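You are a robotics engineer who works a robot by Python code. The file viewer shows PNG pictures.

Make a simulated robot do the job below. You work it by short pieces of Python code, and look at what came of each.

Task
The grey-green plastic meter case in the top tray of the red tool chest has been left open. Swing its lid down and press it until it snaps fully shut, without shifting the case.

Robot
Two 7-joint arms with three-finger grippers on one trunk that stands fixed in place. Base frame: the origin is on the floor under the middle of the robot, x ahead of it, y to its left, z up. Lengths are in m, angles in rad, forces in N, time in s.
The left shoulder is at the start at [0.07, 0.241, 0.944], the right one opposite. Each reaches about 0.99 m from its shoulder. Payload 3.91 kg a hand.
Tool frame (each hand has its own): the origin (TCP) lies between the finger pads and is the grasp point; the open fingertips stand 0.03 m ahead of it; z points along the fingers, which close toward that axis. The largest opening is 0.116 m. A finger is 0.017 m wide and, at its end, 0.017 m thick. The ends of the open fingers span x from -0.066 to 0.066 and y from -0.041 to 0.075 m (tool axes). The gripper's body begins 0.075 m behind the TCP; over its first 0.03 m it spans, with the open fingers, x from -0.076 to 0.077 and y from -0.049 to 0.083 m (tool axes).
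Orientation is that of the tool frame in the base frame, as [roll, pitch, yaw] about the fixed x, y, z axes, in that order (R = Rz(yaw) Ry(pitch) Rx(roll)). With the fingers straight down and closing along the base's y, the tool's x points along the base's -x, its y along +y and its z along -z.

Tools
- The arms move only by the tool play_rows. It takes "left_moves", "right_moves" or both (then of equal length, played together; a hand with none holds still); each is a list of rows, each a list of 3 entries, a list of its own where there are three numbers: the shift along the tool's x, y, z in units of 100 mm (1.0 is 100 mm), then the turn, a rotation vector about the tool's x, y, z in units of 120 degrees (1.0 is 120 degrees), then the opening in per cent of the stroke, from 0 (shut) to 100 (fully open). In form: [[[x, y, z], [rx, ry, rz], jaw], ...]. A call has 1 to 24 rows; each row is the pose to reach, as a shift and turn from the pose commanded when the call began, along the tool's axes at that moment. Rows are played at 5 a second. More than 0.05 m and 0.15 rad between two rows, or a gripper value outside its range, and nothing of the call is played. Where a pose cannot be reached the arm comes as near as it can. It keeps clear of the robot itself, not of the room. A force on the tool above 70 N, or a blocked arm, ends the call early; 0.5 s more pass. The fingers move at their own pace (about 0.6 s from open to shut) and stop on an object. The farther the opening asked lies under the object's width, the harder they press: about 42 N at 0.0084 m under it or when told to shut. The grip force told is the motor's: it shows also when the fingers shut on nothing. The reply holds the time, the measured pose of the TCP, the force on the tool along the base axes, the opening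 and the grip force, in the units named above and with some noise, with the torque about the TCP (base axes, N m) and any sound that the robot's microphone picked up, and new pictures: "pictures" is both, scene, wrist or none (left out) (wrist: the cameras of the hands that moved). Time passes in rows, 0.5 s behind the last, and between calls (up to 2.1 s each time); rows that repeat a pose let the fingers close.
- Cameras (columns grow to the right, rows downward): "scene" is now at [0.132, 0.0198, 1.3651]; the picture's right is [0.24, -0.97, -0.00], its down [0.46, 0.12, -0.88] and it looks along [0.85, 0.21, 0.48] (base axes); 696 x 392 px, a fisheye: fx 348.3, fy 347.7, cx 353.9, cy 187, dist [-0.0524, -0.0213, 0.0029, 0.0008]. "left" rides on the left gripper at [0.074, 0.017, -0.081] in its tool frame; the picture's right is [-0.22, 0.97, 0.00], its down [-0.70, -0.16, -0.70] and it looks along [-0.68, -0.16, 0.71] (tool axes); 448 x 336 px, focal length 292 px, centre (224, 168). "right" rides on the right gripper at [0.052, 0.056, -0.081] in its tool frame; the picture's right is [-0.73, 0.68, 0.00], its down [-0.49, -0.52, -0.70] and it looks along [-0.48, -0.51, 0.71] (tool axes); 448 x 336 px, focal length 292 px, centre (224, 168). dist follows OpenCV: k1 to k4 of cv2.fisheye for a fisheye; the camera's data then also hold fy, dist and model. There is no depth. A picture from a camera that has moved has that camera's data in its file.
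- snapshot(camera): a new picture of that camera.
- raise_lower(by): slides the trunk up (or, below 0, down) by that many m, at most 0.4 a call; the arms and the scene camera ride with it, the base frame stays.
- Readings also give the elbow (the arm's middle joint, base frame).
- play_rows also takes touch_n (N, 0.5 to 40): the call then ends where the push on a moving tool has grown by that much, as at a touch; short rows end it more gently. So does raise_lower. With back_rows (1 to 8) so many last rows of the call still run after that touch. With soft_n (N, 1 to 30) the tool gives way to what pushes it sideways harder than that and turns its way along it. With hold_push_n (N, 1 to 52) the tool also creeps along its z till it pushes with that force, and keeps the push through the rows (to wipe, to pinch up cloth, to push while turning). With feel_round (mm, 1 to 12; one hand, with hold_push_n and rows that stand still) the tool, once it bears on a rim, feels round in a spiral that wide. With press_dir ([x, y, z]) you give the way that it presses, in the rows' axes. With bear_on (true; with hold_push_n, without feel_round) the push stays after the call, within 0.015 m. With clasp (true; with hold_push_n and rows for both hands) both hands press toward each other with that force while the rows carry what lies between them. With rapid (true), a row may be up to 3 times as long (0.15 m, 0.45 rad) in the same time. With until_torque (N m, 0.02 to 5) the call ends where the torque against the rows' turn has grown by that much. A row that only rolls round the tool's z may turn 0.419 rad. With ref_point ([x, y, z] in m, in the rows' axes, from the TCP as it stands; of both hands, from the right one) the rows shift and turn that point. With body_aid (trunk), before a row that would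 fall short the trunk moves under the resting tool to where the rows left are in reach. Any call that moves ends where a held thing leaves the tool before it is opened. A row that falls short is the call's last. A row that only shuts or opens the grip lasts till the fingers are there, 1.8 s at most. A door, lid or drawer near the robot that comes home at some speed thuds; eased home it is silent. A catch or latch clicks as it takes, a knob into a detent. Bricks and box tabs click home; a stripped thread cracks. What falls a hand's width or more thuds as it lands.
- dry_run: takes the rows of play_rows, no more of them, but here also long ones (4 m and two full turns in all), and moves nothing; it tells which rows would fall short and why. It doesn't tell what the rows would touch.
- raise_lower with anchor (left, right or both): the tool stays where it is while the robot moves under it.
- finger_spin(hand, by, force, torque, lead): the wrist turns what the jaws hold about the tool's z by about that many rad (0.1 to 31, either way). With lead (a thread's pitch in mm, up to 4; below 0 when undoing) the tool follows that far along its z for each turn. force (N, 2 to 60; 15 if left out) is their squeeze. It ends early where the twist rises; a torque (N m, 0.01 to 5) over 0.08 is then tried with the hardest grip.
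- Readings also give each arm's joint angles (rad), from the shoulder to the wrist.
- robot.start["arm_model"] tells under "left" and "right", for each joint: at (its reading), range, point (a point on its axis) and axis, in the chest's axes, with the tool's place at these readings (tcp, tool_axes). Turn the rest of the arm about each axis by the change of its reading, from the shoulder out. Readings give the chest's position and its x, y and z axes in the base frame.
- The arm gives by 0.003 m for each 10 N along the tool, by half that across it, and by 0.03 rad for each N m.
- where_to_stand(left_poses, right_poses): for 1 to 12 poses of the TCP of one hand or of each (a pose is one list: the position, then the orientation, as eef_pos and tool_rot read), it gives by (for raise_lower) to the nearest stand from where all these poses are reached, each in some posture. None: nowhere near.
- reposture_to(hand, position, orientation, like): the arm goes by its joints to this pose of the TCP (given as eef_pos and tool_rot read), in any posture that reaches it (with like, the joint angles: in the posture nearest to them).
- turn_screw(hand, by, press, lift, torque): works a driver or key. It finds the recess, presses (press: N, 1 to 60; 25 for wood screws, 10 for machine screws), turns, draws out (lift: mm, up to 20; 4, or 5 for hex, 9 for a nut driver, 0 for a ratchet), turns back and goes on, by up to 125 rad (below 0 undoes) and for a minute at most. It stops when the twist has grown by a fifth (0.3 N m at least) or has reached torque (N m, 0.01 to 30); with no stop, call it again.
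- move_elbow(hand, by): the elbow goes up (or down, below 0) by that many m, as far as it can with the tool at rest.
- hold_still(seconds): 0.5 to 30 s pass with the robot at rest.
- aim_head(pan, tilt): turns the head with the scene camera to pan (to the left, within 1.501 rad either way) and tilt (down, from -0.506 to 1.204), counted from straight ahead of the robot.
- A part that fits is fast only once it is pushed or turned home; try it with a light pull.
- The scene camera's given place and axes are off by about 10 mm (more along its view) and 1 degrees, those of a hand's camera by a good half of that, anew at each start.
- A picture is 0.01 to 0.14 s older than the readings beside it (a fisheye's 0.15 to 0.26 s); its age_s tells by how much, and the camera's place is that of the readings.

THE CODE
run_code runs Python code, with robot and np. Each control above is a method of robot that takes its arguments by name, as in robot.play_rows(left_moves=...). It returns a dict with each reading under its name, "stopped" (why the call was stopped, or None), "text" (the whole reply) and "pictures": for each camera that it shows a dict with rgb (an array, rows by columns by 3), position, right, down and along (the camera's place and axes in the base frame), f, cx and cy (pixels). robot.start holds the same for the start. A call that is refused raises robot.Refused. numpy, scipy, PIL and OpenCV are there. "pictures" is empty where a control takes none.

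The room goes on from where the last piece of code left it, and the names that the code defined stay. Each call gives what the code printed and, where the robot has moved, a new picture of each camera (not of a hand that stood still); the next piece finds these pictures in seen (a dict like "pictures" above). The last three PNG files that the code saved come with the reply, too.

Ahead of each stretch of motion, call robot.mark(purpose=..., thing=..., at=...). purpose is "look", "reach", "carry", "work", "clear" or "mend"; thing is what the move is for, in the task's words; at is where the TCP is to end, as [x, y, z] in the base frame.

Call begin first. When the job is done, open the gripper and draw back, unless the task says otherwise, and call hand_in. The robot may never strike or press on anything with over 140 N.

Request:
begin()

```text
The code runs in /workdir/runs/start0.
time_s: 0.0
left_eef_pos: [0.4865, 0.2414, 1.2805]
left_tool_rot: [-3.141, 0.001, 3.14]
left_force: [0.1, -0.2, 0.3]
left_torque: [0.01, -0.01, 0.0]
left_width: 0.116
left_gripper_force: 0.1
left_joint angles: [2.967, 0.253, 0.475, 1.007, 0.944, -2.859, 1.567]
left_elbow: [0.1626, 0.3197, 1.2985]
right_eef_pos: [0.4735, -0.1384, 1.2819]
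right_tool_rot: [-3.142, 0.0, 3.141]
right_force: [0.4, -0.3, -0.5]
right_torque: [0.0, 0.02, 0.0]
right_width: 0.1158
right_gripper_force: 0.0
right_joint angles: [2.918, 0.188, 0.695, 1.0, 1.522, 2.861, 2.354]
right_elbow: [0.1793, -0.2926, 1.2991]
trunk travel left (down, up): [-0.481, 0.359]
chest position: [0.0031, 0.0002, 0.9443]
chest axes: [[1.0, 0.0, -0.0029], [0.0, 1.0, -0.0003], [0.0029, 0.0003, 1.0]]
head pan, tilt: [0.243, -0.499]
at 0 s; pictures: scene, right, left
```

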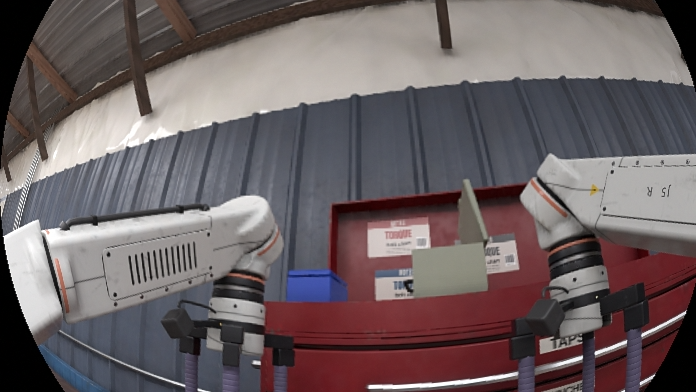

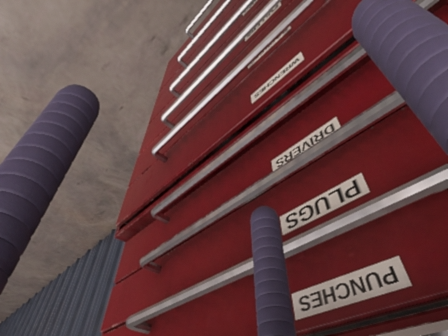

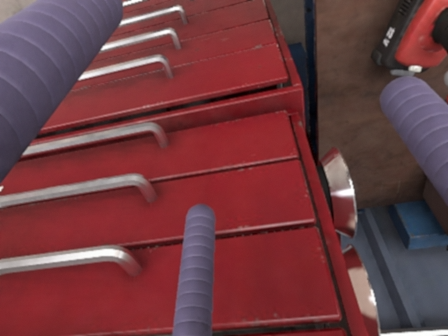

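```python
from PIL import Image
import cv2, json
s=robot.start
print(s.keys())
for k,p in s['pictures'].items():
    print(k,{a:(b if a!='rgb' else b.shape) for a,b in p.items()})
print(s['arm_model'])
def save(p,name,sc=2,box=None):
    im=Image.fromarray(np.asarray(p['rgb']).astype(np.uint8))
    if box: im=im.crop(box)
    im=im.resize((int(im.width*sc),int(im.height*sc)),Image.LANCZOS); im.save(name)
save(s['pictures']['scene'],'s0.png',2)
save(s['pictures']['scene'],'s0c.png',5,(330,160,570,340))
```

```text
dict_keys(['stopped', 'text', 'time_s', 'left_eef_pos', 'left_tool_rot', 'left_force', 'left_torque', 'left_width', 'left_gripper_force', 'left_joint angles', 'left_elbow', 'right_eef_pos', 'right_tool_rot', 'right_force', 'right_torque', 'right_width', 'right_gripper_force', 'right_joint angles', 'right_elbow', 'trunk travel left (down, up)', 'chest position', 'chest axes', 'head pan, tilt', 'pictures', 'arm_model'])
scene {'position': array([0.132 , 0.0198, 1.3651]), 'right': array([ 2.406e-01, -9.706e-01, -4.000e-04]), 'down': array([ 0.4628,  0.1151, -0.879 ]), 'along': array([0.8532, 0.2113, 0.4769]), 'f': 348.3, 'cx': 353.9, 'cy': 187.0, 'fy': 347.7, 'dist': array([-0.0524, -0.0213,  0.0029,  0.0008]), 'model': 'fisheye', 'age_s': 0.191, 'rgb': (392, 696, 3)}
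right {'position': array([ 0.4198, -0.0834,  1.3621]), 'right': array([7.332e-01, 6.799e-01, 3.000e-04]), 'down': array([ 0.4857, -0.5241,  0.6995]), 'along': array([ 0.4758, -0.5128, -0.7146]), 'f': 292.1, 'cx': 224.0, 'cy': 168.0, 'age_s': 0.047, 'rgb': (336, 448, 3)}
left {'position': array([0.4115, 0.2579, 1.3606]), 'right': array([0.2255, 0.9743, 0.0013]), 'down': array([ 0.694 , -0.1615,  0.7017]), 'along': array([ 0.6839, -0.1573, -0.7125]), 'f': 292.1, 'cx': 224.0, 'cy': 168.0, 'age_s': 0.031, 'rgb': (336, 448, 3)}
{'left': {'at': [2.96654, 0.25342, 0.47456, 1.00723, 0.94492, -2.85902, 1.56748], 'range': [[-1.15192, 2.96706], [-0.40143, 2.56563], [-2.56563, 2.56563], [0.03491, 2.51327], [-2.86234, 2.86234], [-2.86234, 2.86234], [-3.00197, 3.00197]], 'point': [[0.0673, 0.1648, 0.0006], [0.0673, 0.2407, 0.0006], [0.0857, 0.2685, 0.1065], [0.1578, 0.319, 0.3524], [0.2523, 0.3036, 0.4387], [0.4766, 0.24, 0.5649], [0.4771, 0.2401, 0.5099]], 'axis': [[0.0, -1.0, -0.0003], [-0.9852, -0.0001, 0.1714], [-0.1659, -0.2505, -0.9538], [0.4119, 0.8612, -0.2978], [-0.846, 0.2401, -0.476], [-0.8697, -0.0024, 0.4937], [-0.0075, -0.0011, 1.0]], 'slides': [False, False, False, False, False, False, False], 'tcp': [0.4783, 0.2402, 0.3399], 'tool_axes': [[-1.0, 0.0012, -0.0075], [0.0012, 1.0, 0.0011], [0.0075, 0.0011, -1.0]]}, 'right': {'at': [2.91889, 0.18762, 0.69412, 1.00042, 1.5214, 2.8599, 2.3541], 'range': [[-1.15192, 2.96706], [-0.40143, 2.56563], [-2.56563, 2.56563], [0.03491, 2.51327], [-2.86234, 2.86234], [-2.86234, 2.86234], [-3.00197, 3.00197]], 'point': [[0.0673, -0.1654, 0.0005], [0.0673, -0.2413, 0.0005], [0.091, -0.262, 0.1069], [0.1718, -0.29, 0.3537], [0.2599, -0.2528, 0.4401], [0.4638, -0.1393, 0.5659], [0.4641, -0.1392, 0.5109]], 'axis': [[0.0, -1.0, -0.0003], [0.9759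, 0.0001, -0.218], [0.2142, -0.1869, 0.9587], [-0.593, 0.7551, 0.2797], [0.769, 0.4281, 0.4748], [0.6165, 0.6113, -0.4962], [0.0056, 0.0009, -1.0]], 'slides': [False, False, False, False, False, False, False], 'tcp': [0.4651, -0.1391, 0.3409], 'tool_axes': [[-1.0, 0.0003, -0.0056], [0.0003, 1.0, 0.0009], [0.0056, 0.0009, -1.0]]}}
at 0 s; pictures: s0.png, s0c.png
```

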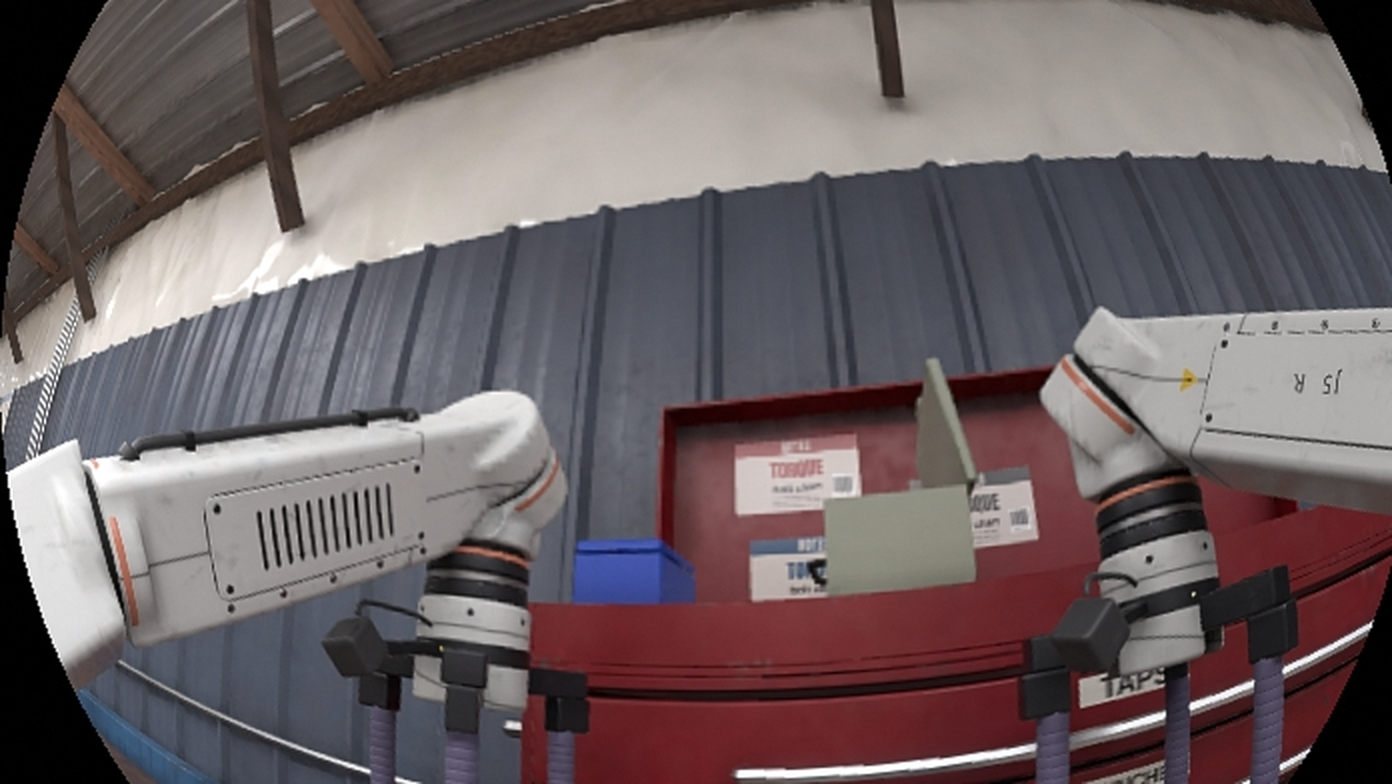

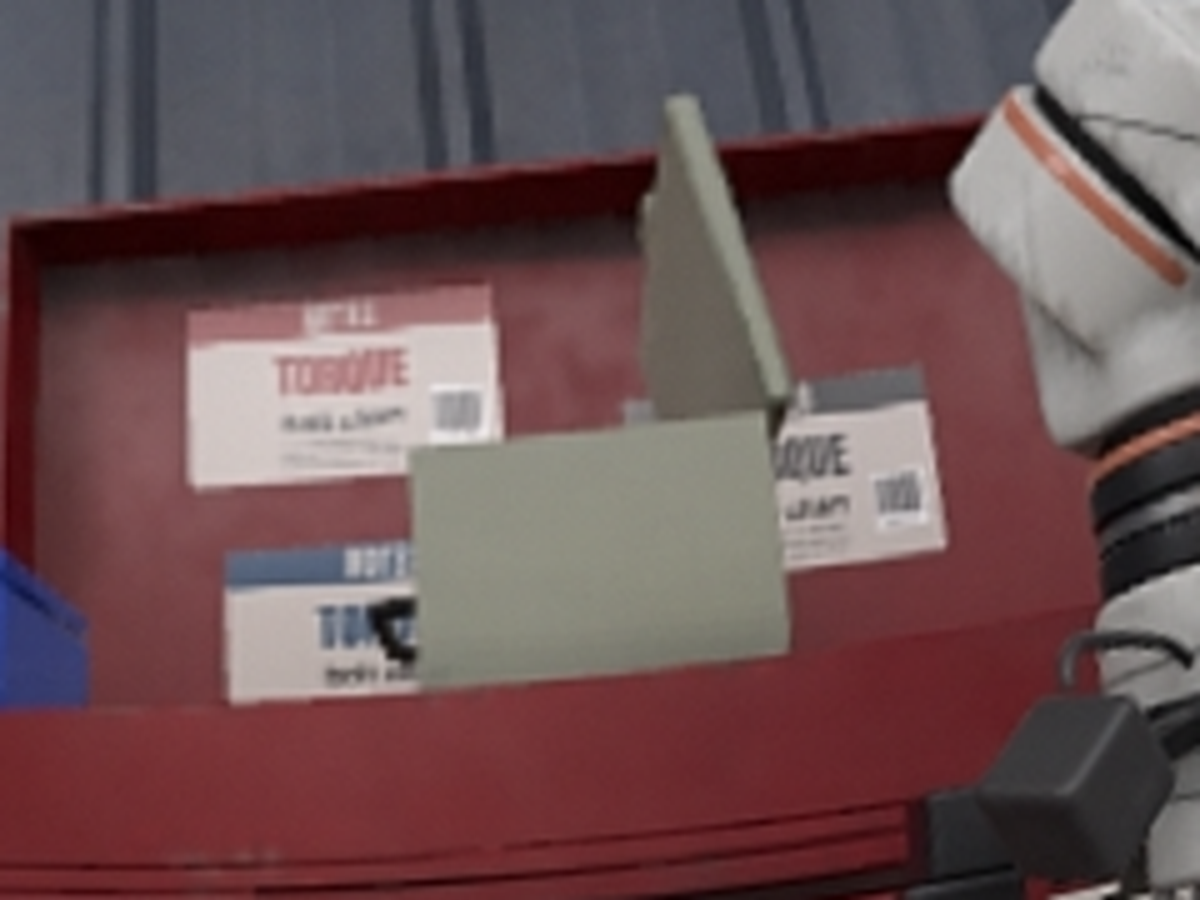

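```python
def ray(p,u,v):
    if p.get('model')=='fisheye':
        K=np.array([[p['f'],0,p['cx']],[0,p['fy'],p['cy']],[0,0,1.]])
        xy=cv2.fisheye.undistortPoints(np.array([[[u,v]]],float),K,np.array(p['dist'],float))[0,0]
    else: xy=np.array([(u-p['cx'])/p['f'],(v-p['cy'])/p['f']])
    d=xy[0]*p['right']+xy[1]*p['down']+p['along']
    return np.array(p['position']),d/np.linalg.norm(d)
def proj(p,X):
    X=np.atleast_2d(X)-p['position']
    c=np.stack([X@p['right'],X@p['down'],X@p['along']],1)
    if p.get('model')=='fisheye':
        r=np.hypot(c[:,0],c[:,1]); th=np.arctan2(r,c[:,2]); k=p['dist']
        td=th*(1+k[0]*th**2+k[1]*th**4+k[2]*th**6+k[3]*th**8)
        return np.stack([p['cx']+p['f']*td*c[:,0]/r,p['cy']+p['fy']*td*c[:,1]/r],1)
    return np.stack([p['cx']+p['f']*c[:,0]/c[:,2],p['cy']+p['f']*c[:,1]/c[:,2]],1)
def tri(*rs):
    A=np.zeros((3,3));b=np.zeros(3)
    for o,d in rs:
        M=np.eye(3)-np.outer(d,d);A+=M;b+=M@o
    X=np.linalg.solve(A,b)
    return X,[float(np.linalg.norm(np.cross(X-o,d))) for o,d in rs]
np.set_printoptions(precision=4,suppress=True)
P0=s['pictures']
print(tri(ray(P0['scene'],566,388),ray(P0['right'],350,288)))
for uv in [(300,302),(400,299),(480,291),(412,250),(483,242),(466,179),(488,238)]:
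    o,d=ray(P0['scene'],*uv); print(uv,d,[o+d*(x-o[0])/d[0] for x in (0.62,0.68)])
```

```text
(array([ 0.6155, -0.1666,  1.2776]), [0.0024697685254859176, 0.0024697685254858907])
(300, 302) [0.9102 0.3826 0.1587] [array([0.62  , 0.2249, 1.4502]), array([0.68  , 0.2501, 1.4606])]
(400, 299) [0.9797 0.1083 0.1686] [array([0.62  , 0.0737, 1.4491]), array([0.68  , 0.0804, 1.4594])]
(480, 291) [ 0.9784 -0.1213  0.1674] [array([ 0.62  , -0.0407,  1.4486]), array([ 0.68  , -0.0481,  1.4588])]
(412, 250) [0.9504 0.0648 0.3042] [array([0.62  , 0.0531, 1.5213]), array([0.68  , 0.0572, 1.5405])]
(483, 242) [ 0.943  -0.1412  0.3013] [array([ 0.62  , -0.0533,  1.521 ]), array([ 0.68  , -0.0623,  1.5402])]
(466, 179) [ 0.8747 -0.1111  0.4719] [array([ 0.62  , -0.0422,  1.6284]), array([ 0.68  , -0.0498,  1.6607])]
(488, 238) [ 0.9379 -0.1567  0.3096] [array([ 0.62  , -0.0617,  1.5262]), array([ 0.68  , -0.0718,  1.546 ])]
at 0 s; pictures: none, as the robot has not moved
```

```python
def onz(p,uv,z):
    o,d=ray(p,*uv); return o+d*(z-o[2])/d[2]
def onx(p,uv,x):
    o,d=ray(p,*uv); return o+d*(x-o[0])/d[0]
for cam,a,b in [('left',(0,266),(120,255)),('left',(0,203),(135,180)),('right',(135,320),(446,180)),('right',(143,262),(400,100))]:
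    A,B=onz(P0[cam],a,1.25),onz(P0[cam],b,1.25); print(cam,A,B,np.degrees(np.arctan((B-A)[0]/(B-A)[1])))
```

```text
left [0.5836 0.0361 1.25  ] [0.5893 0.1367 1.25  ] 3.2750246204464584
left [0.5159 0.0956 1.25  ] [0.5156 0.1834 1.25  ] -0.21235435063807556
right [ 0.5813 -0.4007  1.25  ] [ 0.592  -0.0863  1.25  ] 1.947443854501915
right [ 0.518  -0.2826  1.25  ] [ 0.5226 -0.081   1.25  ] 1.3137389566174507
at 0 s; pictures: none, as the robot has not moved
```

```python
robot.mark(purpose="reach",thing="meter case lid",at=[0.4735,-0.1384,1.63])
r=robot.raise_lower(by=0.35)
print(r['text'])
robot.mark(purpose="look",thing="meter case",at=[0.4735,-0.1384,1.63])
r=robot.aim_head(pan=0.0,tilt=0.25)
print(r['text'])
P1=r['pictures']['scene']
save(P1,'s1.png',2)
```

```text
time_s: 4.7
left_eef_pos: [0.4859, 0.2407, 1.6299]
left_tool_rot: [-3.141, -0.001, 3.14]
left_force: [0.3, 0.0, 1.2]
left_torque: [0.02, 0.0, -0.01]
left_width: 0.116
left_gripper_force: 0.0
left_joint angles: [2.969, 0.255, 0.473, 1.009, 0.948, -2.861, 1.569]
left_elbow: [0.1608, 0.3236, 1.6464]
right_eef_pos: [0.4732, -0.1372, 1.632]
right_tool_rot: [-3.142, -0.001, 3.141]
right_force: [-0.1, 0.5, -0.2]
right_torque: [0.0, -0.03, -0.01]
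right_width: 0.1158
right_gripper_force: 0.1
right_joint angles: [2.918, 0.187, 0.693, 1.0, 1.518, 2.866, 2.347]
right_elbow: [0.1749, -0.2879, 1.6456]
trunk travel left (down, up): [-0.831, 0.009]
chest position: [0.0043, 0.0004, 1.2931]
chest axes: [[1.0, 0.0, -0.0028], [0.0, 1.0, -0.0003], [0.0028, 0.0003, 1.0]]
head pan, tilt: [0.243, -0.499]
time_s: 6.2
left_eef_pos: [0.4859, 0.2407, 1.6303]
left_tool_rot: [-3.141, -0.001, 3.14]
left_force: [1.0, 0.7, 0.0]
left_torque: [-0.04, -0.02, 0.01]
left_width: 0.116
left_gripper_force: 0.0
left_joint angles: [2.969, 0.253, 0.471, 1.009, 0.951, -2.862, 1.569]
left_elbow: [0.1619, 0.3225, 1.6474]
right_eef_pos: [0.4732, -0.1373, 1.6324]
right_tool_rot: [-3.142, -0.001, 3.141]
right_force: [0.0, -0.1, 0.1]
right_torque: [-0.02, -0.03, -0.01]
right_width: 0.1158
right_gripper_force: 0.0
right_joint angles: [2.92, 0.185, 0.689, 0.998, 1.518, 2.866, 2.346]
right_elbow: [0.174, -0.2889, 1.6445]
trunk travel left (down, up): [-0.831, 0.009]
chest position: [0.0044, 0.0004, 1.2931]
chest axes: [[1.0, 0.0, -0.0029], [0.0, 1.0, -0.0003], [0.0029, 0.0003, 1.0]]
head pan, tilt: [-0.002, 0.248]
at 6 s; pictures: scene, right, left, s1.png
```

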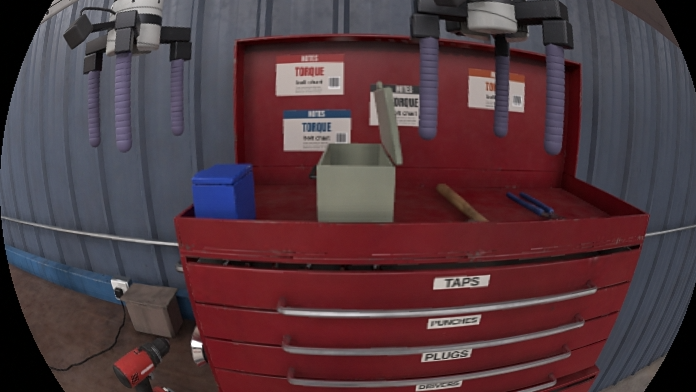

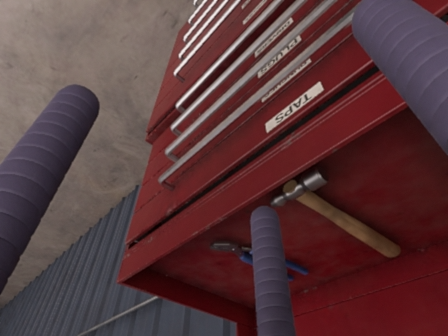

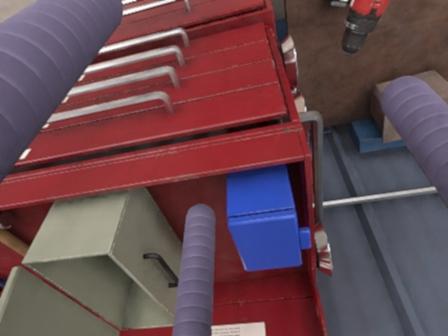

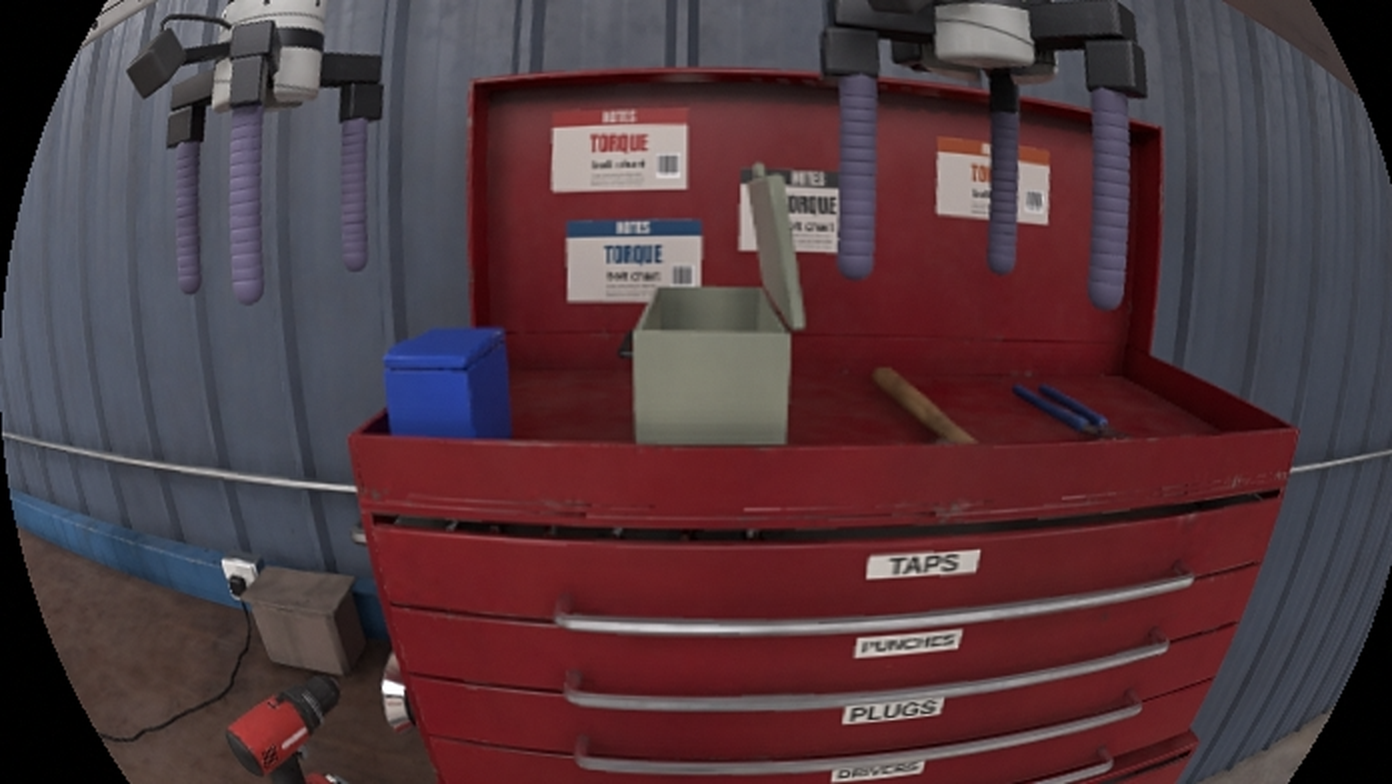

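```python
def avg(cam,n=6):
    ps=[robot.snapshot(camera=cam)['pictures'][cam] for i in range(n)]
    p=dict(ps[-1]); p['rgb']=np.mean([np.asarray(q['rgb'],float) for q in ps],0)
    for k in ('position','right','down','along'): p[k]=np.mean([q[k] for q in ps],0)
    return p
P1=avg('scene'); L1=avg('left')
print({a:b for a,b in P1.items() if a!='rgb'})
from PIL import ImageDraw
def zoom(p,name,box,sc,pts=None,lines=None,gam=1.0,grid=10):
    a=np.asarray(p['rgb'],float); a=255*(a/255)**gam
    im=Image.fromarray(a.clip(0,255).astype(np.uint8)).crop(box)
    im=im.resize((im.width*sc,im.height*sc),Image.BICUBIC); d=ImageDraw.Draw(im)
    T=lambda u,v:((u-box[0]+.5)*sc,(v-box[1]+.5)*sc)
    for u in range((box[0]//grid+1)*grid,box[2],grid):
        x,_=T(u,0); d.line([(x,0),(x,8)],fill='yellow'); d.text((x-8,10),str(u),fill='yellow')
    for v in range((box[1]//grid+1)*grid,box[3],grid):
        _,y=T(0,v); d.line([(0,y),(8,y)],fill='yellow'); d.text((10,y-5),str(v),fill='yellow')
    if pts is not None:
        for u,v in proj(p,np.array(pts)):
            x,y=T(u,v); d.ellipse([x-3,y-3,x+3,y+3],outline='cyan')
    if lines is not None:
        for A,B in lines:
            q=proj(p,np.linspace(A,B,10)); d.line([T(*w) for w in q],fill='cyan')
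    im.save(name)
zoom(P1,'a.png',(295,70,425,230),7,gam=.8)
zoom(L1,'b.png',(0,170,220,336),5,gam=.8)
zoom(P0['scene'],'c.png',(390,170,510,310),8,gam=.8)
```

```text
{'position': array([0.1628, 0.0005, 1.6408]), 'right': array([-0.0011, -1.    ,  0.0003]), 'down': array([-0.2488, -0.0001, -0.9686]), 'along': array([ 0.9686, -0.0011, -0.2488]), 'f': 348.3, 'cx': 353.9, 'cy': 187.0, 'fy': 347.7, 'dist': array([-0.0524, -0.0213,  0.0029,  0.0008]), 'model': 'fisheye', 'age_s': 0.219}
at 6 s; pictures: a.png, b.png, c.png
```

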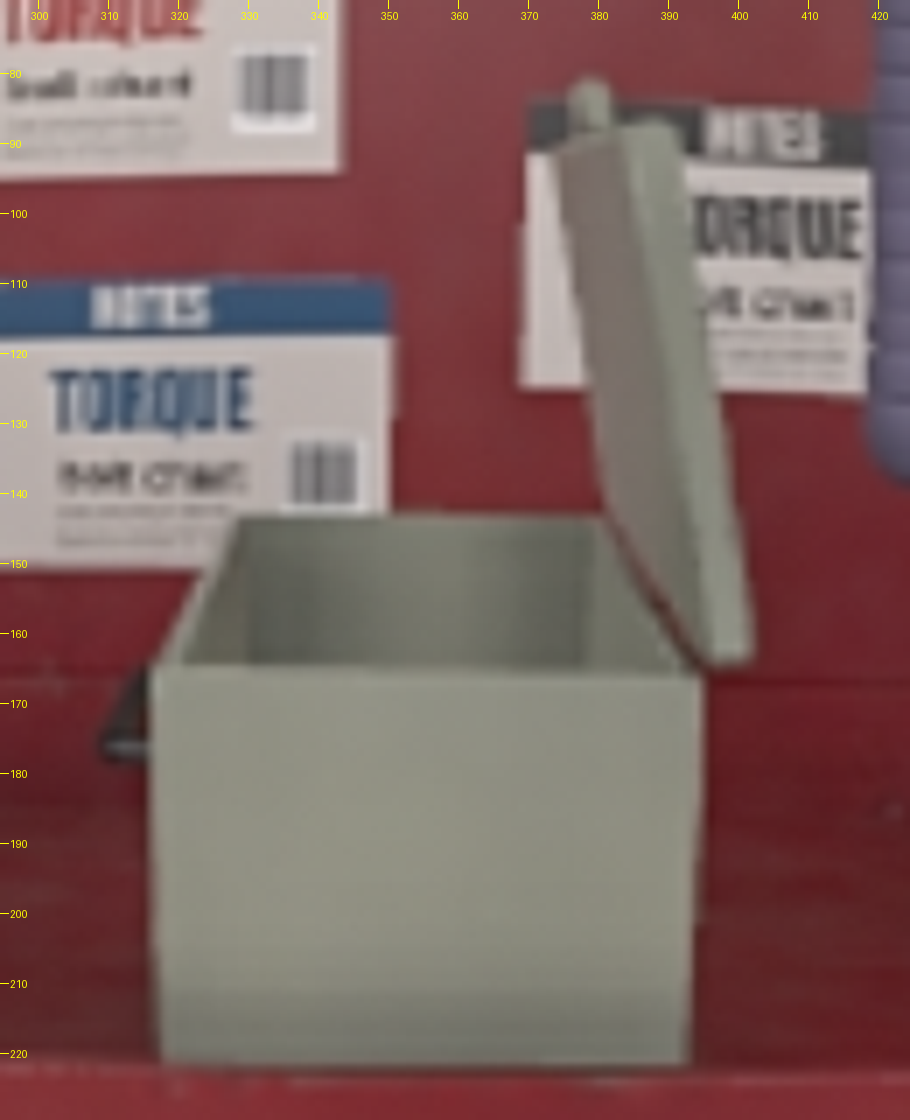

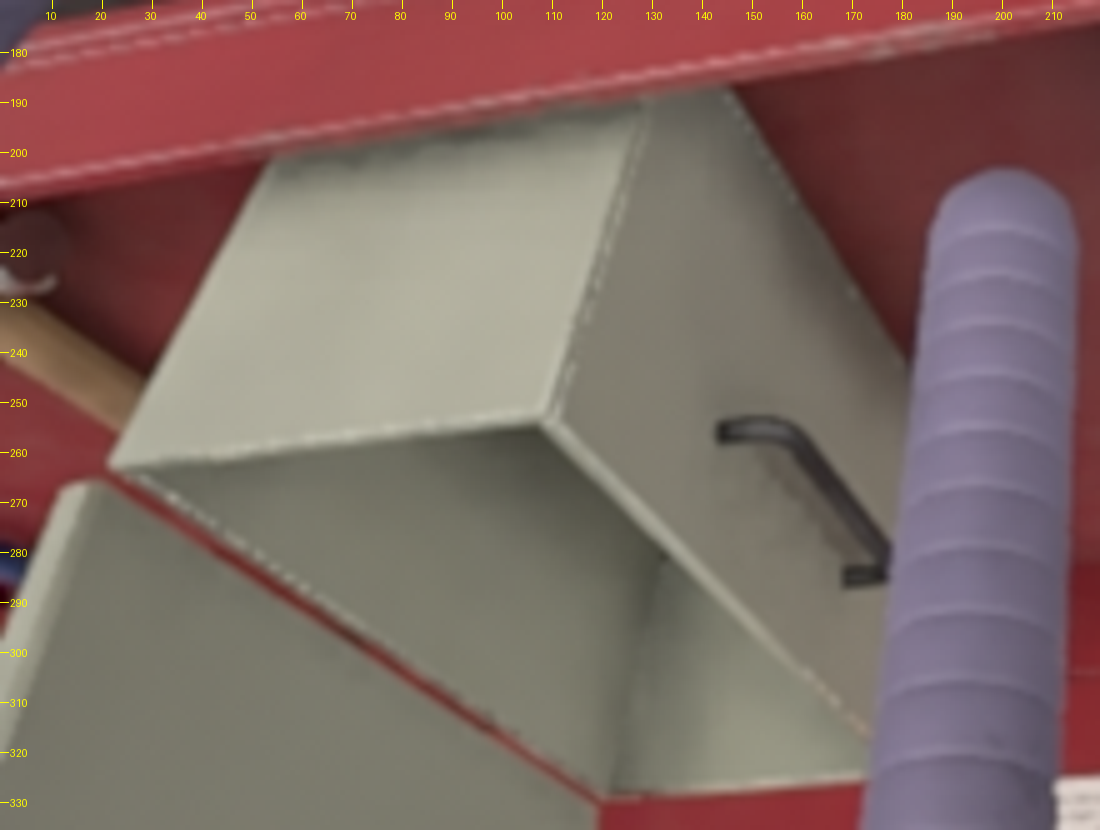

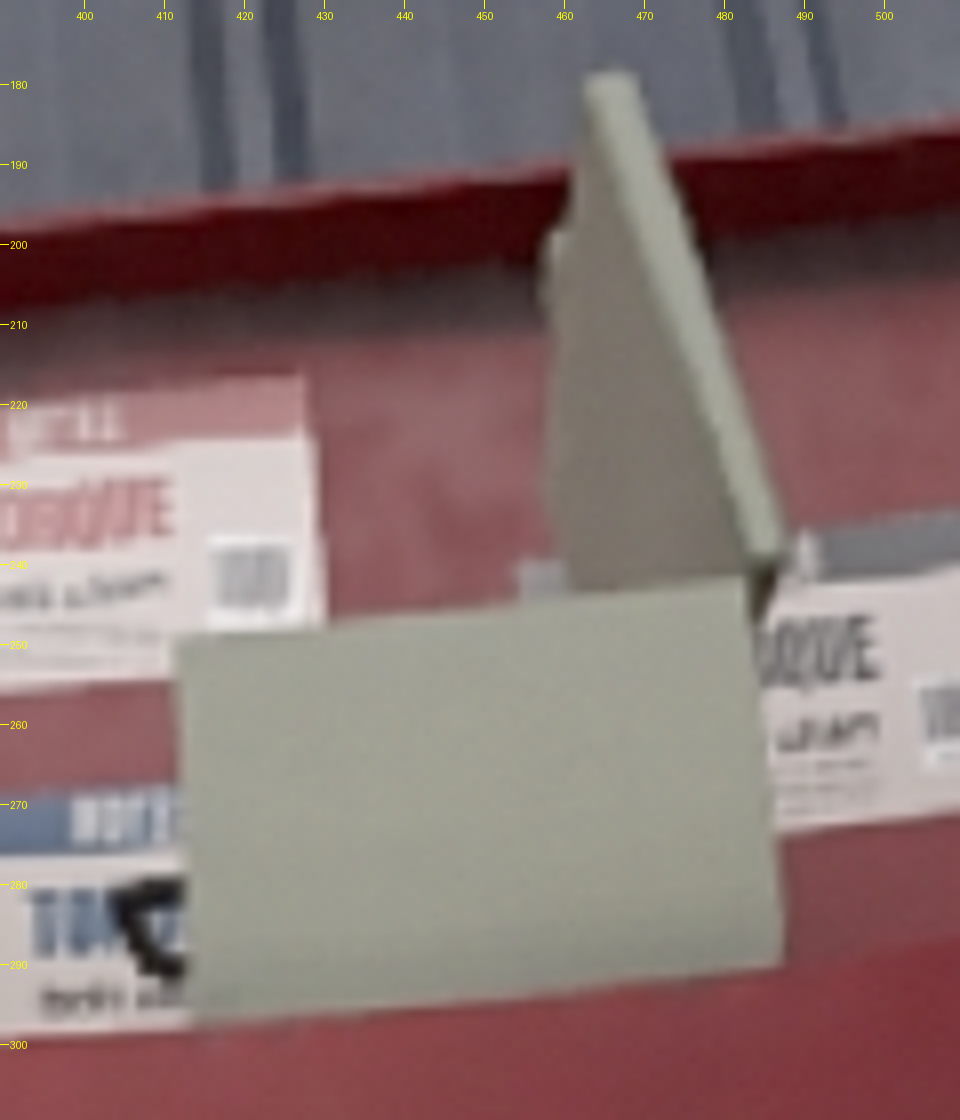

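```python
S0=P0['scene']
obs={
'nearL':[(P1,316,164.8),(S0,411.2,249.5),(L1,110,252.7)],
'nearR':[(P1,395,165.3),(S0,482.3,241.5),(L1,21,262.5)],
'farR':[(P1,380.5,143),(L1,120,329.5)],
'lidtop_in':[(P1,383.5,87.3),(S0,462.4,179)],
'lidtop_out':[(P1,391.3,86.5),(S0,468.8,178)],
'lidbot_out':[(P1,402.5,164),(S0,487.7,238.5),(L1,12,267)],
'trayL':[(P1,175,217),(L1,307,158)],
}
for k,o in obs.items():
    print(k,tri(*[ray(*a) for a in o]))
    if len(o)==3: print('   ',tri(ray(*o[0]),ray(*o[1])),tri(ray(*o[0]),ray(*o[2])))
for z in (1.53,1.535,1.54):
    print(z,[onz(P1,uv,z) for uv in [(316,164.8),(395,165.3),(380.5,143),(327,143)]])
    print(z,[onz(L1,uv,z) for uv in [(110,252.7),(21,262.5),(120,329.5),(173,324.5),(173,317)]])
print('chest lid corner',tri(ray(P1,235,40),ray(S0,332,204)))
print('label',tri(ray(P1,276,95.5),ray(S0,368,258)))
```

```text
nearL (array([0.6812, 0.0588, 1.5411]), [0.0018429482990128176, 0.0007598520258375685, 0.0025180390085237604])
    (array([0.6827, 0.0582, 1.5423]), [0.0004498063063633442, 0.0004498063063633297]) (array([0.6823, 0.0587, 1.5404]), [0.0021298937249516012, 0.0021298937249518437])
nearR (array([ 0.6801, -0.0611,  1.5402]), [0.002306214639293356, 0.0009819023369071014, 0.0031251742590089763])
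    (array([ 0.6817, -0.0621,  1.5418]), [0.0006292031586171127, 0.0006292031586171184]) (array([ 0.6816, -0.0617,  1.5393]), [0.002625552381522354, 0.002625552381522627])
farR (array([ 0.9369, -0.0589,  1.5413]), [0.00286404269804632, 0.0028640426980464837])
lidtop_in (array([ 0.6772, -0.0432,  1.6601]), [0.0002821655921944059, 0.0002821655921943229])
lidtop_out (array([ 0.6791, -0.0552,  1.6616]), [7.637730688853304e-05, 7.637730688862183e-05])
lidbot_out (array([ 0.6804, -0.0718,  1.5437]), [0.0022404306875839918, 0.001691123819426031, 0.0024789186315427266])
    (array([ 0.6781, -0.0723,  1.5446]), [0.0014460089961286708, 0.0014460089961286777]) (array([ 0.6836, -0.0739,  1.5419]), [0.0016990479917622149, 0.0016990479917623428])
trayL (array([0.6561, 0.3008, 1.462 ]), [0.00031257486024964076, 0.0003125748602494833])
1.53 [array([0.7475, 0.0649, 1.53  ]), array([ 0.7431, -0.0702,  1.53  ]), array([ 1.0483, -0.0686,  1.53  ]), array([1.0482, 0.0685, 1.53  ])]
1.53 [array([0.6953, 0.0498, 1.53  ]), array([ 0.6919, -0.0733,  1.53  ]), array([ 0.9627, -0.0736,  1.53  ]), array([0.9588, 0.035 , 1.53  ]), array([0.9219, 0.0484, 1.53  ])]
1.535 [array([0.7211, 0.062 , 1.535 ]), array([ 0.7169, -0.067 ,  1.535 ]), array([ 1.0084, -0.0655,  1.535 ]), array([1.0082, 0.0654, 1.535 ])]
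1.535 [array([0.6875, 0.0556, 1.535 ]), array([ 0.6842, -0.0642,  1.535 ]), array([ 0.9475, -0.0645,  1.535 ]), array([0.9438, 0.0411, 1.535 ]), array([0.9079, 0.0542, 1.535 ])]
1.54 [array([0.6947, 0.0591, 1.54  ]), array([ 0.6907, -0.0638,  1.54  ]), array([ 0.9684, -0.0624,  1.54  ]), array([0.9683, 0.0623, 1.54  ])]
1.54 [array([0.6796, 0.0613, 1.54  ]), array([ 0.6765, -0.055 ,  1.54  ]), array([ 0.9324, -0.0553,  1.54  ]), array([0.9287, 0.0473, 1.54  ]), array([0.8938, 0.06  , 1.54  ])]
chest lid corner (array([1.0167, 0.3049, 1.8108]), [0.0007657671825983401, 0.0007657671825982723])
label (array([1.0864, 0.2113, 1.6576]), [0.002746509947621454, 0.002746509947621444])
at 6 s; pictures: none, as the robot has not moved
```

```python
from scipy.spatial.transform import Rotation as Ro, Slerp
def pose(r,h='right'): return np.array(r[h+'_eef_pos']),Ro.from_euler('xyz',r[h+'_tool_rot']).as_matrix()
def orient(t,a,roll=0):
    t,a=np.radians([t,a])
    z=np.array([np.cos(t)*np.cos(a),np.cos(t)*np.sin(a),-np.sin(t)]); x=np.array([-np.sin(a),np.cos(a),0]); y=np.cross(z,x)
    return np.stack([x,y,z],1)@Ro.from_euler('z',roll,degrees=True).as_matrix()
def rows(p0,R0,L):
    return [[(R0.T@(p-p0)/0.1).tolist(),(Ro.from_matrix(R0.T@R).as_rotvec()/np.radians(120)).tolist(),float(j)] for p,R,j in L]
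H=np.array([0.808,-0.061,1.542]); TH=0.011
SPH=np.array([[0.009*np.cos(f),0.009*np.sin(f),0.0215] for f in np.radians([90,210,330])])
def lidpose(th,R,rad=0.10,gap=0.0,x=0.805):
    th=np.radians(th); e=np.array([0,np.cos(th),np.sin(th)]); n=np.array([0,-np.sin(th),np.cos(th)])
    c=SPH@R.T; dn=c@n; w=np.exp(-(dn-dn.min())/0.003); cm=(w[:,None]*c).sum(0)/w.sum()
    p=H+e*(rad-cm@e)+n*(TH+0.0085+gap-dn.min()); p[0]=x-cm[0]
    return p
last=r
p0,R0=pose(last)
for t,a,ro in [(35,30,0),(40,30,0),(45,25,0),(35,30,120),(40,30,120),(35,30,-120)]:
    R=orient(t,a,ro)
    L=[(lidpose(81,R,gap=0.025),R,0)]+[(lidpose(th,R),R,0) for th in (81,60,40,20,0)]
    d=robot.dry_run(right_moves=rows(p0,R0,L))
    print(t,a,ro,np.degrees(Ro.from_matrix(R0.T@R).magnitude()),[l[0] for l in L][::5],d['text'])
```

```text
35 30 0 79.60218481757629 [array([ 0.7939, -0.1039,  1.6619]), array([0.7919, 0.0314, 1.5775])] right hand would fall short: row 1, 2, 3, 4, 5, 6 (row 1: joint 5, 7 at its end (1 is at the shoulder); short by 0.166 m and 0.716 rad; another posture of the arm reaches the last pose; with body_aid the robot looks for a place from which the rows are in reach)
40 30 0 76.56073320463776 [array([ 0.7947, -0.1032,  1.663 ]), array([0.7931, 0.0321, 1.5788])] right hand would fall short: row 1, 2, 3, 4, 5, 6 (row 1: joint 5, 7 at its end (1 is at the shoulder); short by 0.155 m and 0.646 rad; another posture of the arm reaches the last pose; with body_aid the robot looks for a place from which the rows are in reach)
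45 25 0 77.60656186554553 [array([ 0.7952, -0.1017,  1.6645]), array([0.7939, 0.0338, 1.5799])] right hand would fall short: row 1, 2, 3, 4, 5, 6 (row 1: joint 5, 7 at its end (1 is at the shoulder); short by 0.149 m and 0.628 rad; another posture of the arm reaches the last pose; with body_aid the robot looks for a place from which the rows are in reach)
35 30 120 179.94730347970608 [array([ 0.7939, -0.1039,  1.6619]), array([0.7919, 0.0314, 1.5775])] right hand would fall short: row 1, 2, 3, 4, 5, 6 (row 1: joint 6 at its end (1 is at the shoulder); short by 0.304 m and 2.95 rad; another posture of the arm reaches the last pose; with body_aid the robot looks for a place from which the rows are in reach)
40 30 120 179.94856035556046 [array([ 0.7947, -0.1032,  1.663 ]), array([0.7931, 0.0321, 1.5788])] right hand would fall short: row 1, 2, 3, 4, 5, 6 (row 1: joint 6 at its end (1 is at the shoulder); short by 0.304 m and 2.932 rad; another posture of the arm reaches the last pose; with body_aid the robot looks for a place from which the rows are in reach)
35 30 -120 79.68447168087359 [array([ 0.7939, -0.1039,  1.6619]), array([0.7919, 0.0314, 1.5775])] every row is in reach
at 6 s; pictures: scene
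```

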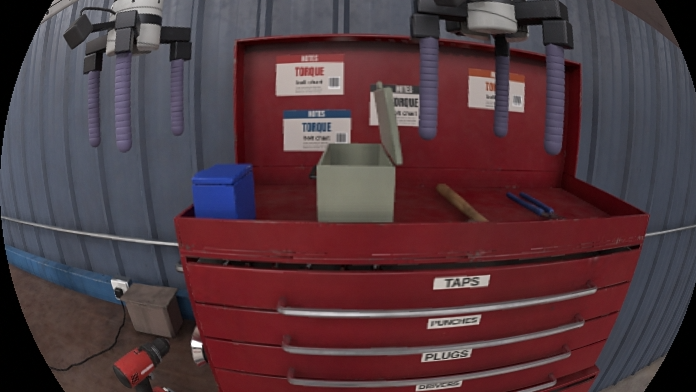

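```python
from scipy.optimize import least_squares
AM=s['arm_model']
def fk(h,q,r):
    m=AM[h]; Rr=np.eye(3); t=np.zeros(3); pts=[]
    for i in range(7):
        a=np.array(m['axis'][i]); a=a/np.linalg.norm(a); c=np.array(m['point'][i])
        pts.append(Rr@c+t)
        Ri=Ro.from_rotvec(a*(q[i]-m['at'][i])).as_matrix()
        t=t+Rr@(c-Ri@c); Rr=Rr@Ri
    C=np.array(r['chest axes']).T; c0=np.array(r['chest position'])
    return C@(Rr@np.array(m['tcp'])+t)+c0, C@Rr@np.array(m['tool_axes']).T, np.array(pts)@C.T+c0
print(fk('right',last['right_joint angles'],last))
def ik(h,p,R,q0,r,free7=True):
    rg=np.array(AM[h]['range']).copy()
    if free7: rg[6]=[-9,9]
    q0=np.clip(q0,rg[:,0]+1e-4,rg[:,1]-1e-4)
    def f(q):
        a,b,_=fk(h,q,r); return np.r_[(a-p)*10,Ro.from_matrix(R.T@b).as_rotvec()*2,(q-q0)*0.03]
    o=least_squares(f,q0,bounds=(rg[:,0],rg[:,1])); return o.x,np.linalg.norm(o.fun[:3])/10
def track(h,L,r):
    q=np.array(r[h+'_joint angles']); out=[]
    for p,R,_ in L:
        q,e=ik(h,p,R,q,r); out.append((q,e))
    return out
def interp(pa,Ra,pb,Rb,n):
    rv=Ro.from_matrix(Ra.T@Rb).as_rotvec()
    return [(pa+(pb-pa)*u,Ra@Ro.from_rotvec(rv*u).as_matrix(),0) for u in np.linspace(0,1,n+1)[1:]]
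for t,a,ro in [(35,30,0),(35,30,-60),(35,30,-120),(35,30,-180),(35,30,-230),(40,30,-230),(35,40,-230)]:
    R=orient(t,a,ro)
    L=interp(p0,R0,lidpose(81,R,gap=0.025),R,12)+[(lidpose(th,R),R,0) for th in (81,60,40,20,0)]
    o=track('right',L,last)
    print(t,a,ro,max(e for q,e in o)); print('  ',o[5],'\n  ',o[11],'\n  ',o[-3],'\n  ',o[-1])
    print(robot.dry_run(right_moves=rows(p0,R0,L))['text'])
```

```text
(array([ 0.4705, -0.139 ,  1.6331]), array([[-1.    ,  0.0019,  0.0024],
       [ 0.0019,  1.    , -0.0005],
       [-0.0024, -0.0005, -1.    ]]), array([[ 0.0717, -0.165 ,  1.2935],
       [ 0.0717, -0.2409,  1.2935],
       [ 0.0956, -0.2613,  1.3999],
       [ 0.177 , -0.2887,  1.6466],
       [ 0.2653, -0.2517,  1.7328],
       [ 0.4699, -0.1389,  1.8581],
       [ 0.47  , -0.1389,  1.8031]]))
35 30 0 3.34323063040658e-05
   (array([2.5879, 0.2511, 1.0599, 0.6875, 1.7963, 2.15  , 3.3958]), np.float64(1.3244034791533182e-05)) 
   (array([2.3853, 0.1801, 1.207 , 0.4993, 1.8809, 1.4553, 4.1431]), np.float64(6.26024907257693e-06)) 
   (array([2.3684, 0.08  , 1.2135, 0.5518, 1.8734, 1.3498, 4.3196]), np.float64(2.0229489149603278e-05)) 
   (array([2.3643, 0.1529, 1.2004, 0.8483, 1.8381, 1.1511, 4.5773]), np.float64(2.11223937202014e-05))
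right hand would fall short: row 6, 7, 8, 9, 10, 11, 12, 13, 14, 15, 16, 17 (row 6: joint 5, 7 at its end (1 is at the shoulder); short by 0.004 m and 0.035 rad; another posture of the arm reaches the last pose; with body_aid the robot looks for a place from which the rows are in reach)
35 30 -60 2.8628918593421683e-05
   (array([2.6193, 0.2629, 1.0814, 0.7792, 1.6965, 2.0979, 2.9534]), np.float64(6.480304889584573e-06)) 
   (array([2.3712, 0.2275, 1.2963, 0.5757, 1.7808, 1.447 , 3.142 ]), np.float64(3.918990573675473e-06)) 
   (array([2.3485, 0.0906, 1.3014, 0.5677, 1.7706, 1.3679, 3.2942]), np.float64(6.337602325260181e-06)) 
   (array([2.3249, 0.1495, 1.2908, 0.8168, 1.7346, 1.201 , 3.5211]), np.float64(2.0316362893526173e-05))
right hand would fall short: row 15, 16, 17 (row 15: joint 5, 7 at its end (1 is at the shoulder); short by 0.038 m and 0.0 rad; another posture of the arm reaches the last pose; with body_aid the robot looks for a place from which the rows are in reach)
35 30 -120 2.8032778166217473e-05
   (array([2.6465, 0.2403, 1.0723, 0.818 , 1.6089, 2.0754, 2.4753]), np.float64(3.1249030200079565e-06)) 
   (array([2.3524, 0.1916, 1.3435, 0.5023, 1.7308, 1.4865, 2.0593]), np.float64(2.8032778166217473e-05)) 
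   (array([2.3316, 0.0918, 1.3488, 0.5533, 1.718 , 1.3866, 2.2357]), np.float64(1.9598704407274017e-05)) 
   (array([2.3071, 0.171 , 1.3369, 0.8492, 1.6724, 1.2107, 2.4963]), np.float64(2.0601588069484237e-05))
every row is in reach
35 30 -180 4.0568126980788225e-05
   (array([2.6868, 0.2319, 1.0481, 0.9071, 1.528 , 2.0322, 2.0298]), np.float64(2.6484169266232343e-06)) 
   (array([2.3493, 0.2334, 1.3737, 0.5769, 1.6957, 1.4683, 1.0524]), np.float64(4.0568126980788225e-05)) 
   (array([2.3266, 0.0959, 1.378 , 0.5679, 1.6829, 1.3906, 1.2036]), np.float64(6.18782095545418e-06)) 
   (array([2.2932, 0.1575, 1.3679, 0.817 , 1.6425, 1.2347, 1.431 ]), np.float64(2.002490904135242e-05))
every row is in reach
35 30 -230 8.612381953629174e-05
   (array([2.727 , 0.189 , 0.9937, 0.9541, 1.4602, 2.002 , 1.6486]), np.float64(3.4585430693561565e-06)) 
   (array([2.344 , 0.1931, 1.3739, 0.4997, 1.698 , 1.4945, 0.1381]), np.float64(8.612381953629174e-05)) 
   (array([2.3238, 0.1002, 1.3788, 0.5651, 1.683 , 1.3916, 0.323 ]), np.float64(1.8949376829300542e-05)) 
   (array([2.2955, 0.1694, 1.3675, 0.8449, 1.6367, 1.2268, 0.5776]), np.float64(1.9194685351780078e-05))
every row is in reach
40 30 -230 0.005003638479099891
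   (array([2.7103, 0.1548, 0.9677, 0.8713, 1.4861, 2.0677, 1.5498]), np.float64(2.4932047615271644e-06)) 
   (array([ 2.3238,  0.0229,  1.3112,  0.1789,  1.7007,  1.6811, -0.0628]), np.float64(0.004393697592750376)) 
   (array([ 2.2965, -0.1035,  1.3262,  0.1707,  1.6979,  1.6103,  0.071 ]), np.float64(0.0025604276254812784)) 
   (array([2.2945, 0.0709, 1.342 , 0.6572, 1.6747, 1.3795, 0.4242]), np.float64(4.144664041479123e-05))
right hand would fall short: row 12, 13, 14, 15 (row 12: the arm is stretched; short by 0.01 m and 0.07 rad; another posture of the arm reaches the last pose; with body_aid the robot looks for a place from which the rows are in reach)
35 40 -230 0.0073692831057545925
   (array([2.3933, 0.0869, 0.7619, 0.1659, 1.9256, 2.8146, 3.8347]), np.float64(0.004357702322854389)) 
   (array([2.3213, 0.0461, 0.9749, 0.1583, 2.2237, 1.6433, 6.023 ]), np.float64(0.001654574479952041)) 
   (array([2.3499, 0.0098, 1.0033, 0.3577, 2.2493, 1.4362, 6.2479]), np.float64(8.819908929432584e-05)) 
   (array([2.4018, 0.1236, 1.0117, 0.7706, 2.2638, 1.1221, 6.5115]), np.float64(2.7392314450307577e-05))
right hand would fall short: row 1, 2, 3, 4, 5, 6, 7, 8, 9, 10, 11, 12, 13, 14, 15, 16, 17 (row 1: joint 1, 6 at its end (1 is at the shoulder); short by 0.014 m and 0.14 rad; another posture of the arm reaches the last pose; with body_aid the robot looks for a place from which the rows are in reach)
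at 6 s; pictures: scene
```

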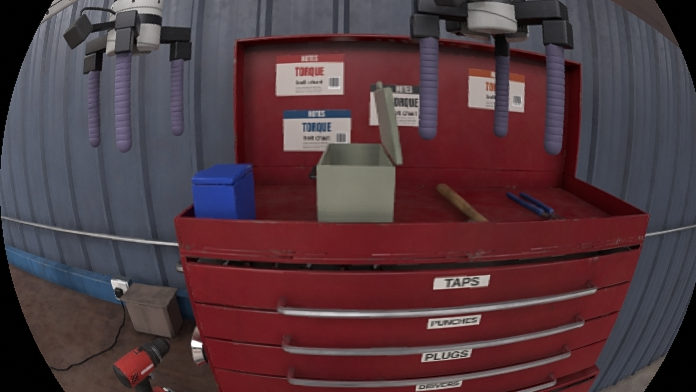

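```python
RA=orient(35,30,-240); pA=lidpose(81,RA,rad=0.102,gap=0.022)
def swingtwist(Ra,Rb,sign):
    ax=np.cross(Ra[:,2],Rb[:,2]); an=np.arctan2(np.linalg.norm(ax),Ra[:,2]@Rb[:,2]); sw=ax/np.linalg.norm(ax)*an
    M=(Ro.from_rotvec(sw).as_matrix()@Ra).T@Rb; tw=np.arctan2(M[1,0],M[0,0])
    if sign and tw*sign<0: tw+=sign*2*np.pi
    return lambda u: Ro.from_rotvec(sw*u).as_matrix()@Ra@Ro.from_euler('z',tw*u).as_matrix()
F=swingtwist(R0,RA,-1)
w=np.ones(24); w[0]=.55; w[-1]=.55; U=np.cumsum(w)/w.sum()
L=[]
for i,u in enumerate(U):
    v=0.5*u+0.5*(3*u*u-2*u**3)
    L.append((p0+(pA-p0)*v+np.array([0,-0.025*np.sin(np.pi*v),0]),F(u),max(0,100-12.5*(i+1))))
print(max(Ro.from_matrix(a[1].T@b[1]).magnitude() for a,b in zip(L,L[1:])))
d=robot.dry_run(right_moves=rows(p0,R0,L)); print(d['text'])
if 'every row' in d['text']:
    robot.mark(purpose="reach",thing="meter case lid",at=pA.tolist())
    last=robot.play_rows(right_moves=rows(p0,R0,L)); print(pA,last['text'])
```

```text
0.14224871848628812
right hand would fall short: row 24 (row 24: the arm is stretched; short by 0.005 m and 5.48 rad; another posture of the arm reaches the last pose; with body_aid the robot looks for a place from which the rows are in reach)
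at 6 s; pictures: scene
```

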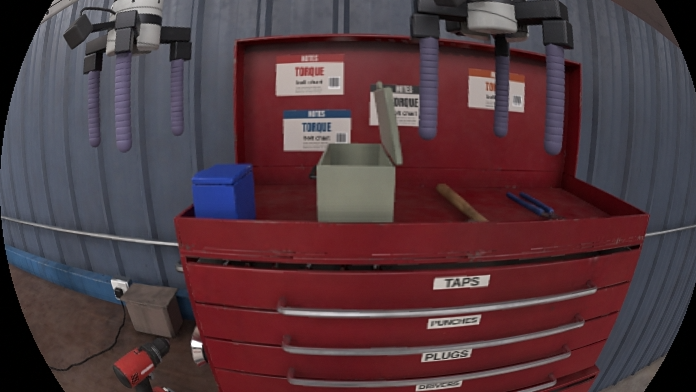

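```python
RA=orient(34,30,-230); pA=lidpose(81,RA,rad=0.102,gap=0.022)
F=swingtwist(R0,RA,-1)
w=np.ones(24); w[0]=.45; w[1]=.8; w[-2]=.8; w[-1]=.45; U=np.cumsum(w)/w.sum()
L=[]
for i,u in enumerate(U):
    v=0.5*u+0.5*(3*u*u-2*u**3)
    L.append((p0+(pA-p0)*v+np.array([0,-0.025*np.sin(np.pi*v),0]),F(u),max(0,100-12.5*(i+1))))
print(max(Ro.from_matrix(a[1].T@b[1]).magnitude() for a,b in zip(L,L[1:])))
d=robot.dry_run(right_moves=rows(p0,R0,L)); print(d['text'])
if 'every row' in d['text']:
    robot.mark(purpose="reach",thing="meter case lid",at=pA.tolist())
    last=robot.play_rows(right_moves=rows(p0,R0,L)); print(pA,last['text'])
```

```text
0.1388833228878927
every row is in reach
[ 0.7942 -0.1015  1.663 ] time_s: 12.1
left_eef_pos: [0.4871, 0.2401, 1.6319]
left_tool_rot: [-3.141, -0.001, 3.14]
left_force: [0.9, -0.1, 0.8]
left_torque: [-0.01, 0.01, -0.03]
left_width: 0.116
left_gripper_force: 0.0
left_joint angles: [2.972, 0.253, 0.469, 1.011, 0.953, -2.862, 1.569]
left_elbow: [0.1592, 0.3177, 1.6448]
right_eef_pos: [0.793, -0.1036, 1.6631]
right_tool_rot: [-2.378, -0.693, -0.466]
right_force: [0.1, 0.5, -0.5]
right_torque: [-0.02, 0.0, 0.03]
right_width: 0.0084
right_gripper_force: 41.9
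right_joint angles: [2.361, 0.243, 1.377, 0.6, 1.696, 1.442, 0.208]
right_elbow: [0.3332, -0.2987, 1.5511]
right joints allow a turn about the tool's z of: [2.793, -3.142]
trunk travel left (down, up): [-0.831, 0.009]
chest position: [0.0053, -0.0004, 1.2933]
chest axes: [[1.0, 0.0, -0.0037], [0.0, 1.0, 0.0], [0.0037, 0.0, 1.0]]
head pan, tilt: [-0.002, 0.248]
at 13 s; pictures: scene, right
```

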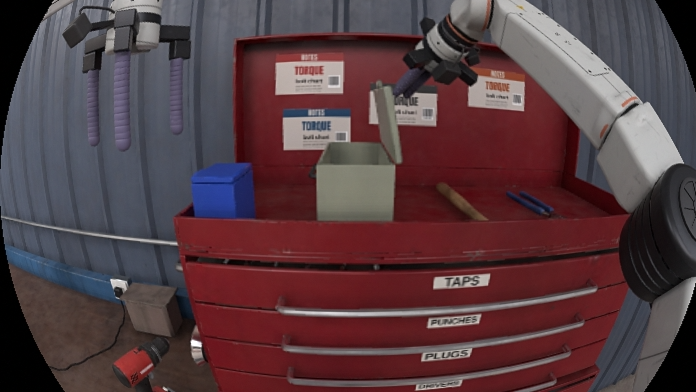

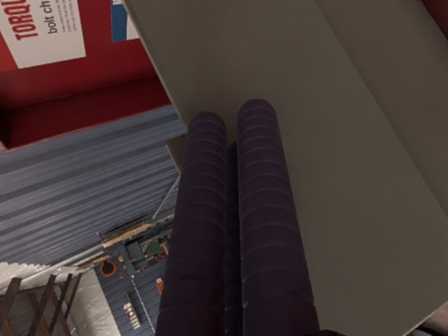

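```python
P2=avg('scene'); R2=avg('right')
SPH=np.array([[0.0127*np.cos(f),0.0127*np.sin(f),0.0215] for f in np.radians([90,210,330])])
def lidlines(th,x0=0.681,x1=0.937,Lh=0.12):
    th=np.radians(th); e=np.array([0,np.cos(th),np.sin(th)]); n=np.array([0,-np.sin(th),np.cos(th)])
    out=[]
    for t in (TH,):
        c=[np.array([x,H[1],H[2]])+e*l+n*t for x,l in [(x0,0),(x0,Lh),(x1,Lh),(x1,0)]]
        out+=[(c[i],c[(i+1)%4]) for i in range(4)]
    return out
p,R=pose(last); tips=p+SPH@R.T
zoom(P2,'a.png',(300,0,510,230),5,pts=tips,lines=lidlines(81),gam=.7)
zoom(R2,'b.png',(0,0,448,336),3,pts=tips,lines=lidlines(81),gam=.6,grid=20)
print(tips)
```

```text
[[ 0.8094 -0.1055  1.6444]
 [ 0.8005 -0.0856  1.6475]
 [ 0.8157 -0.0932  1.6616]]
at 23 s; pictures: a.png, b.png
```

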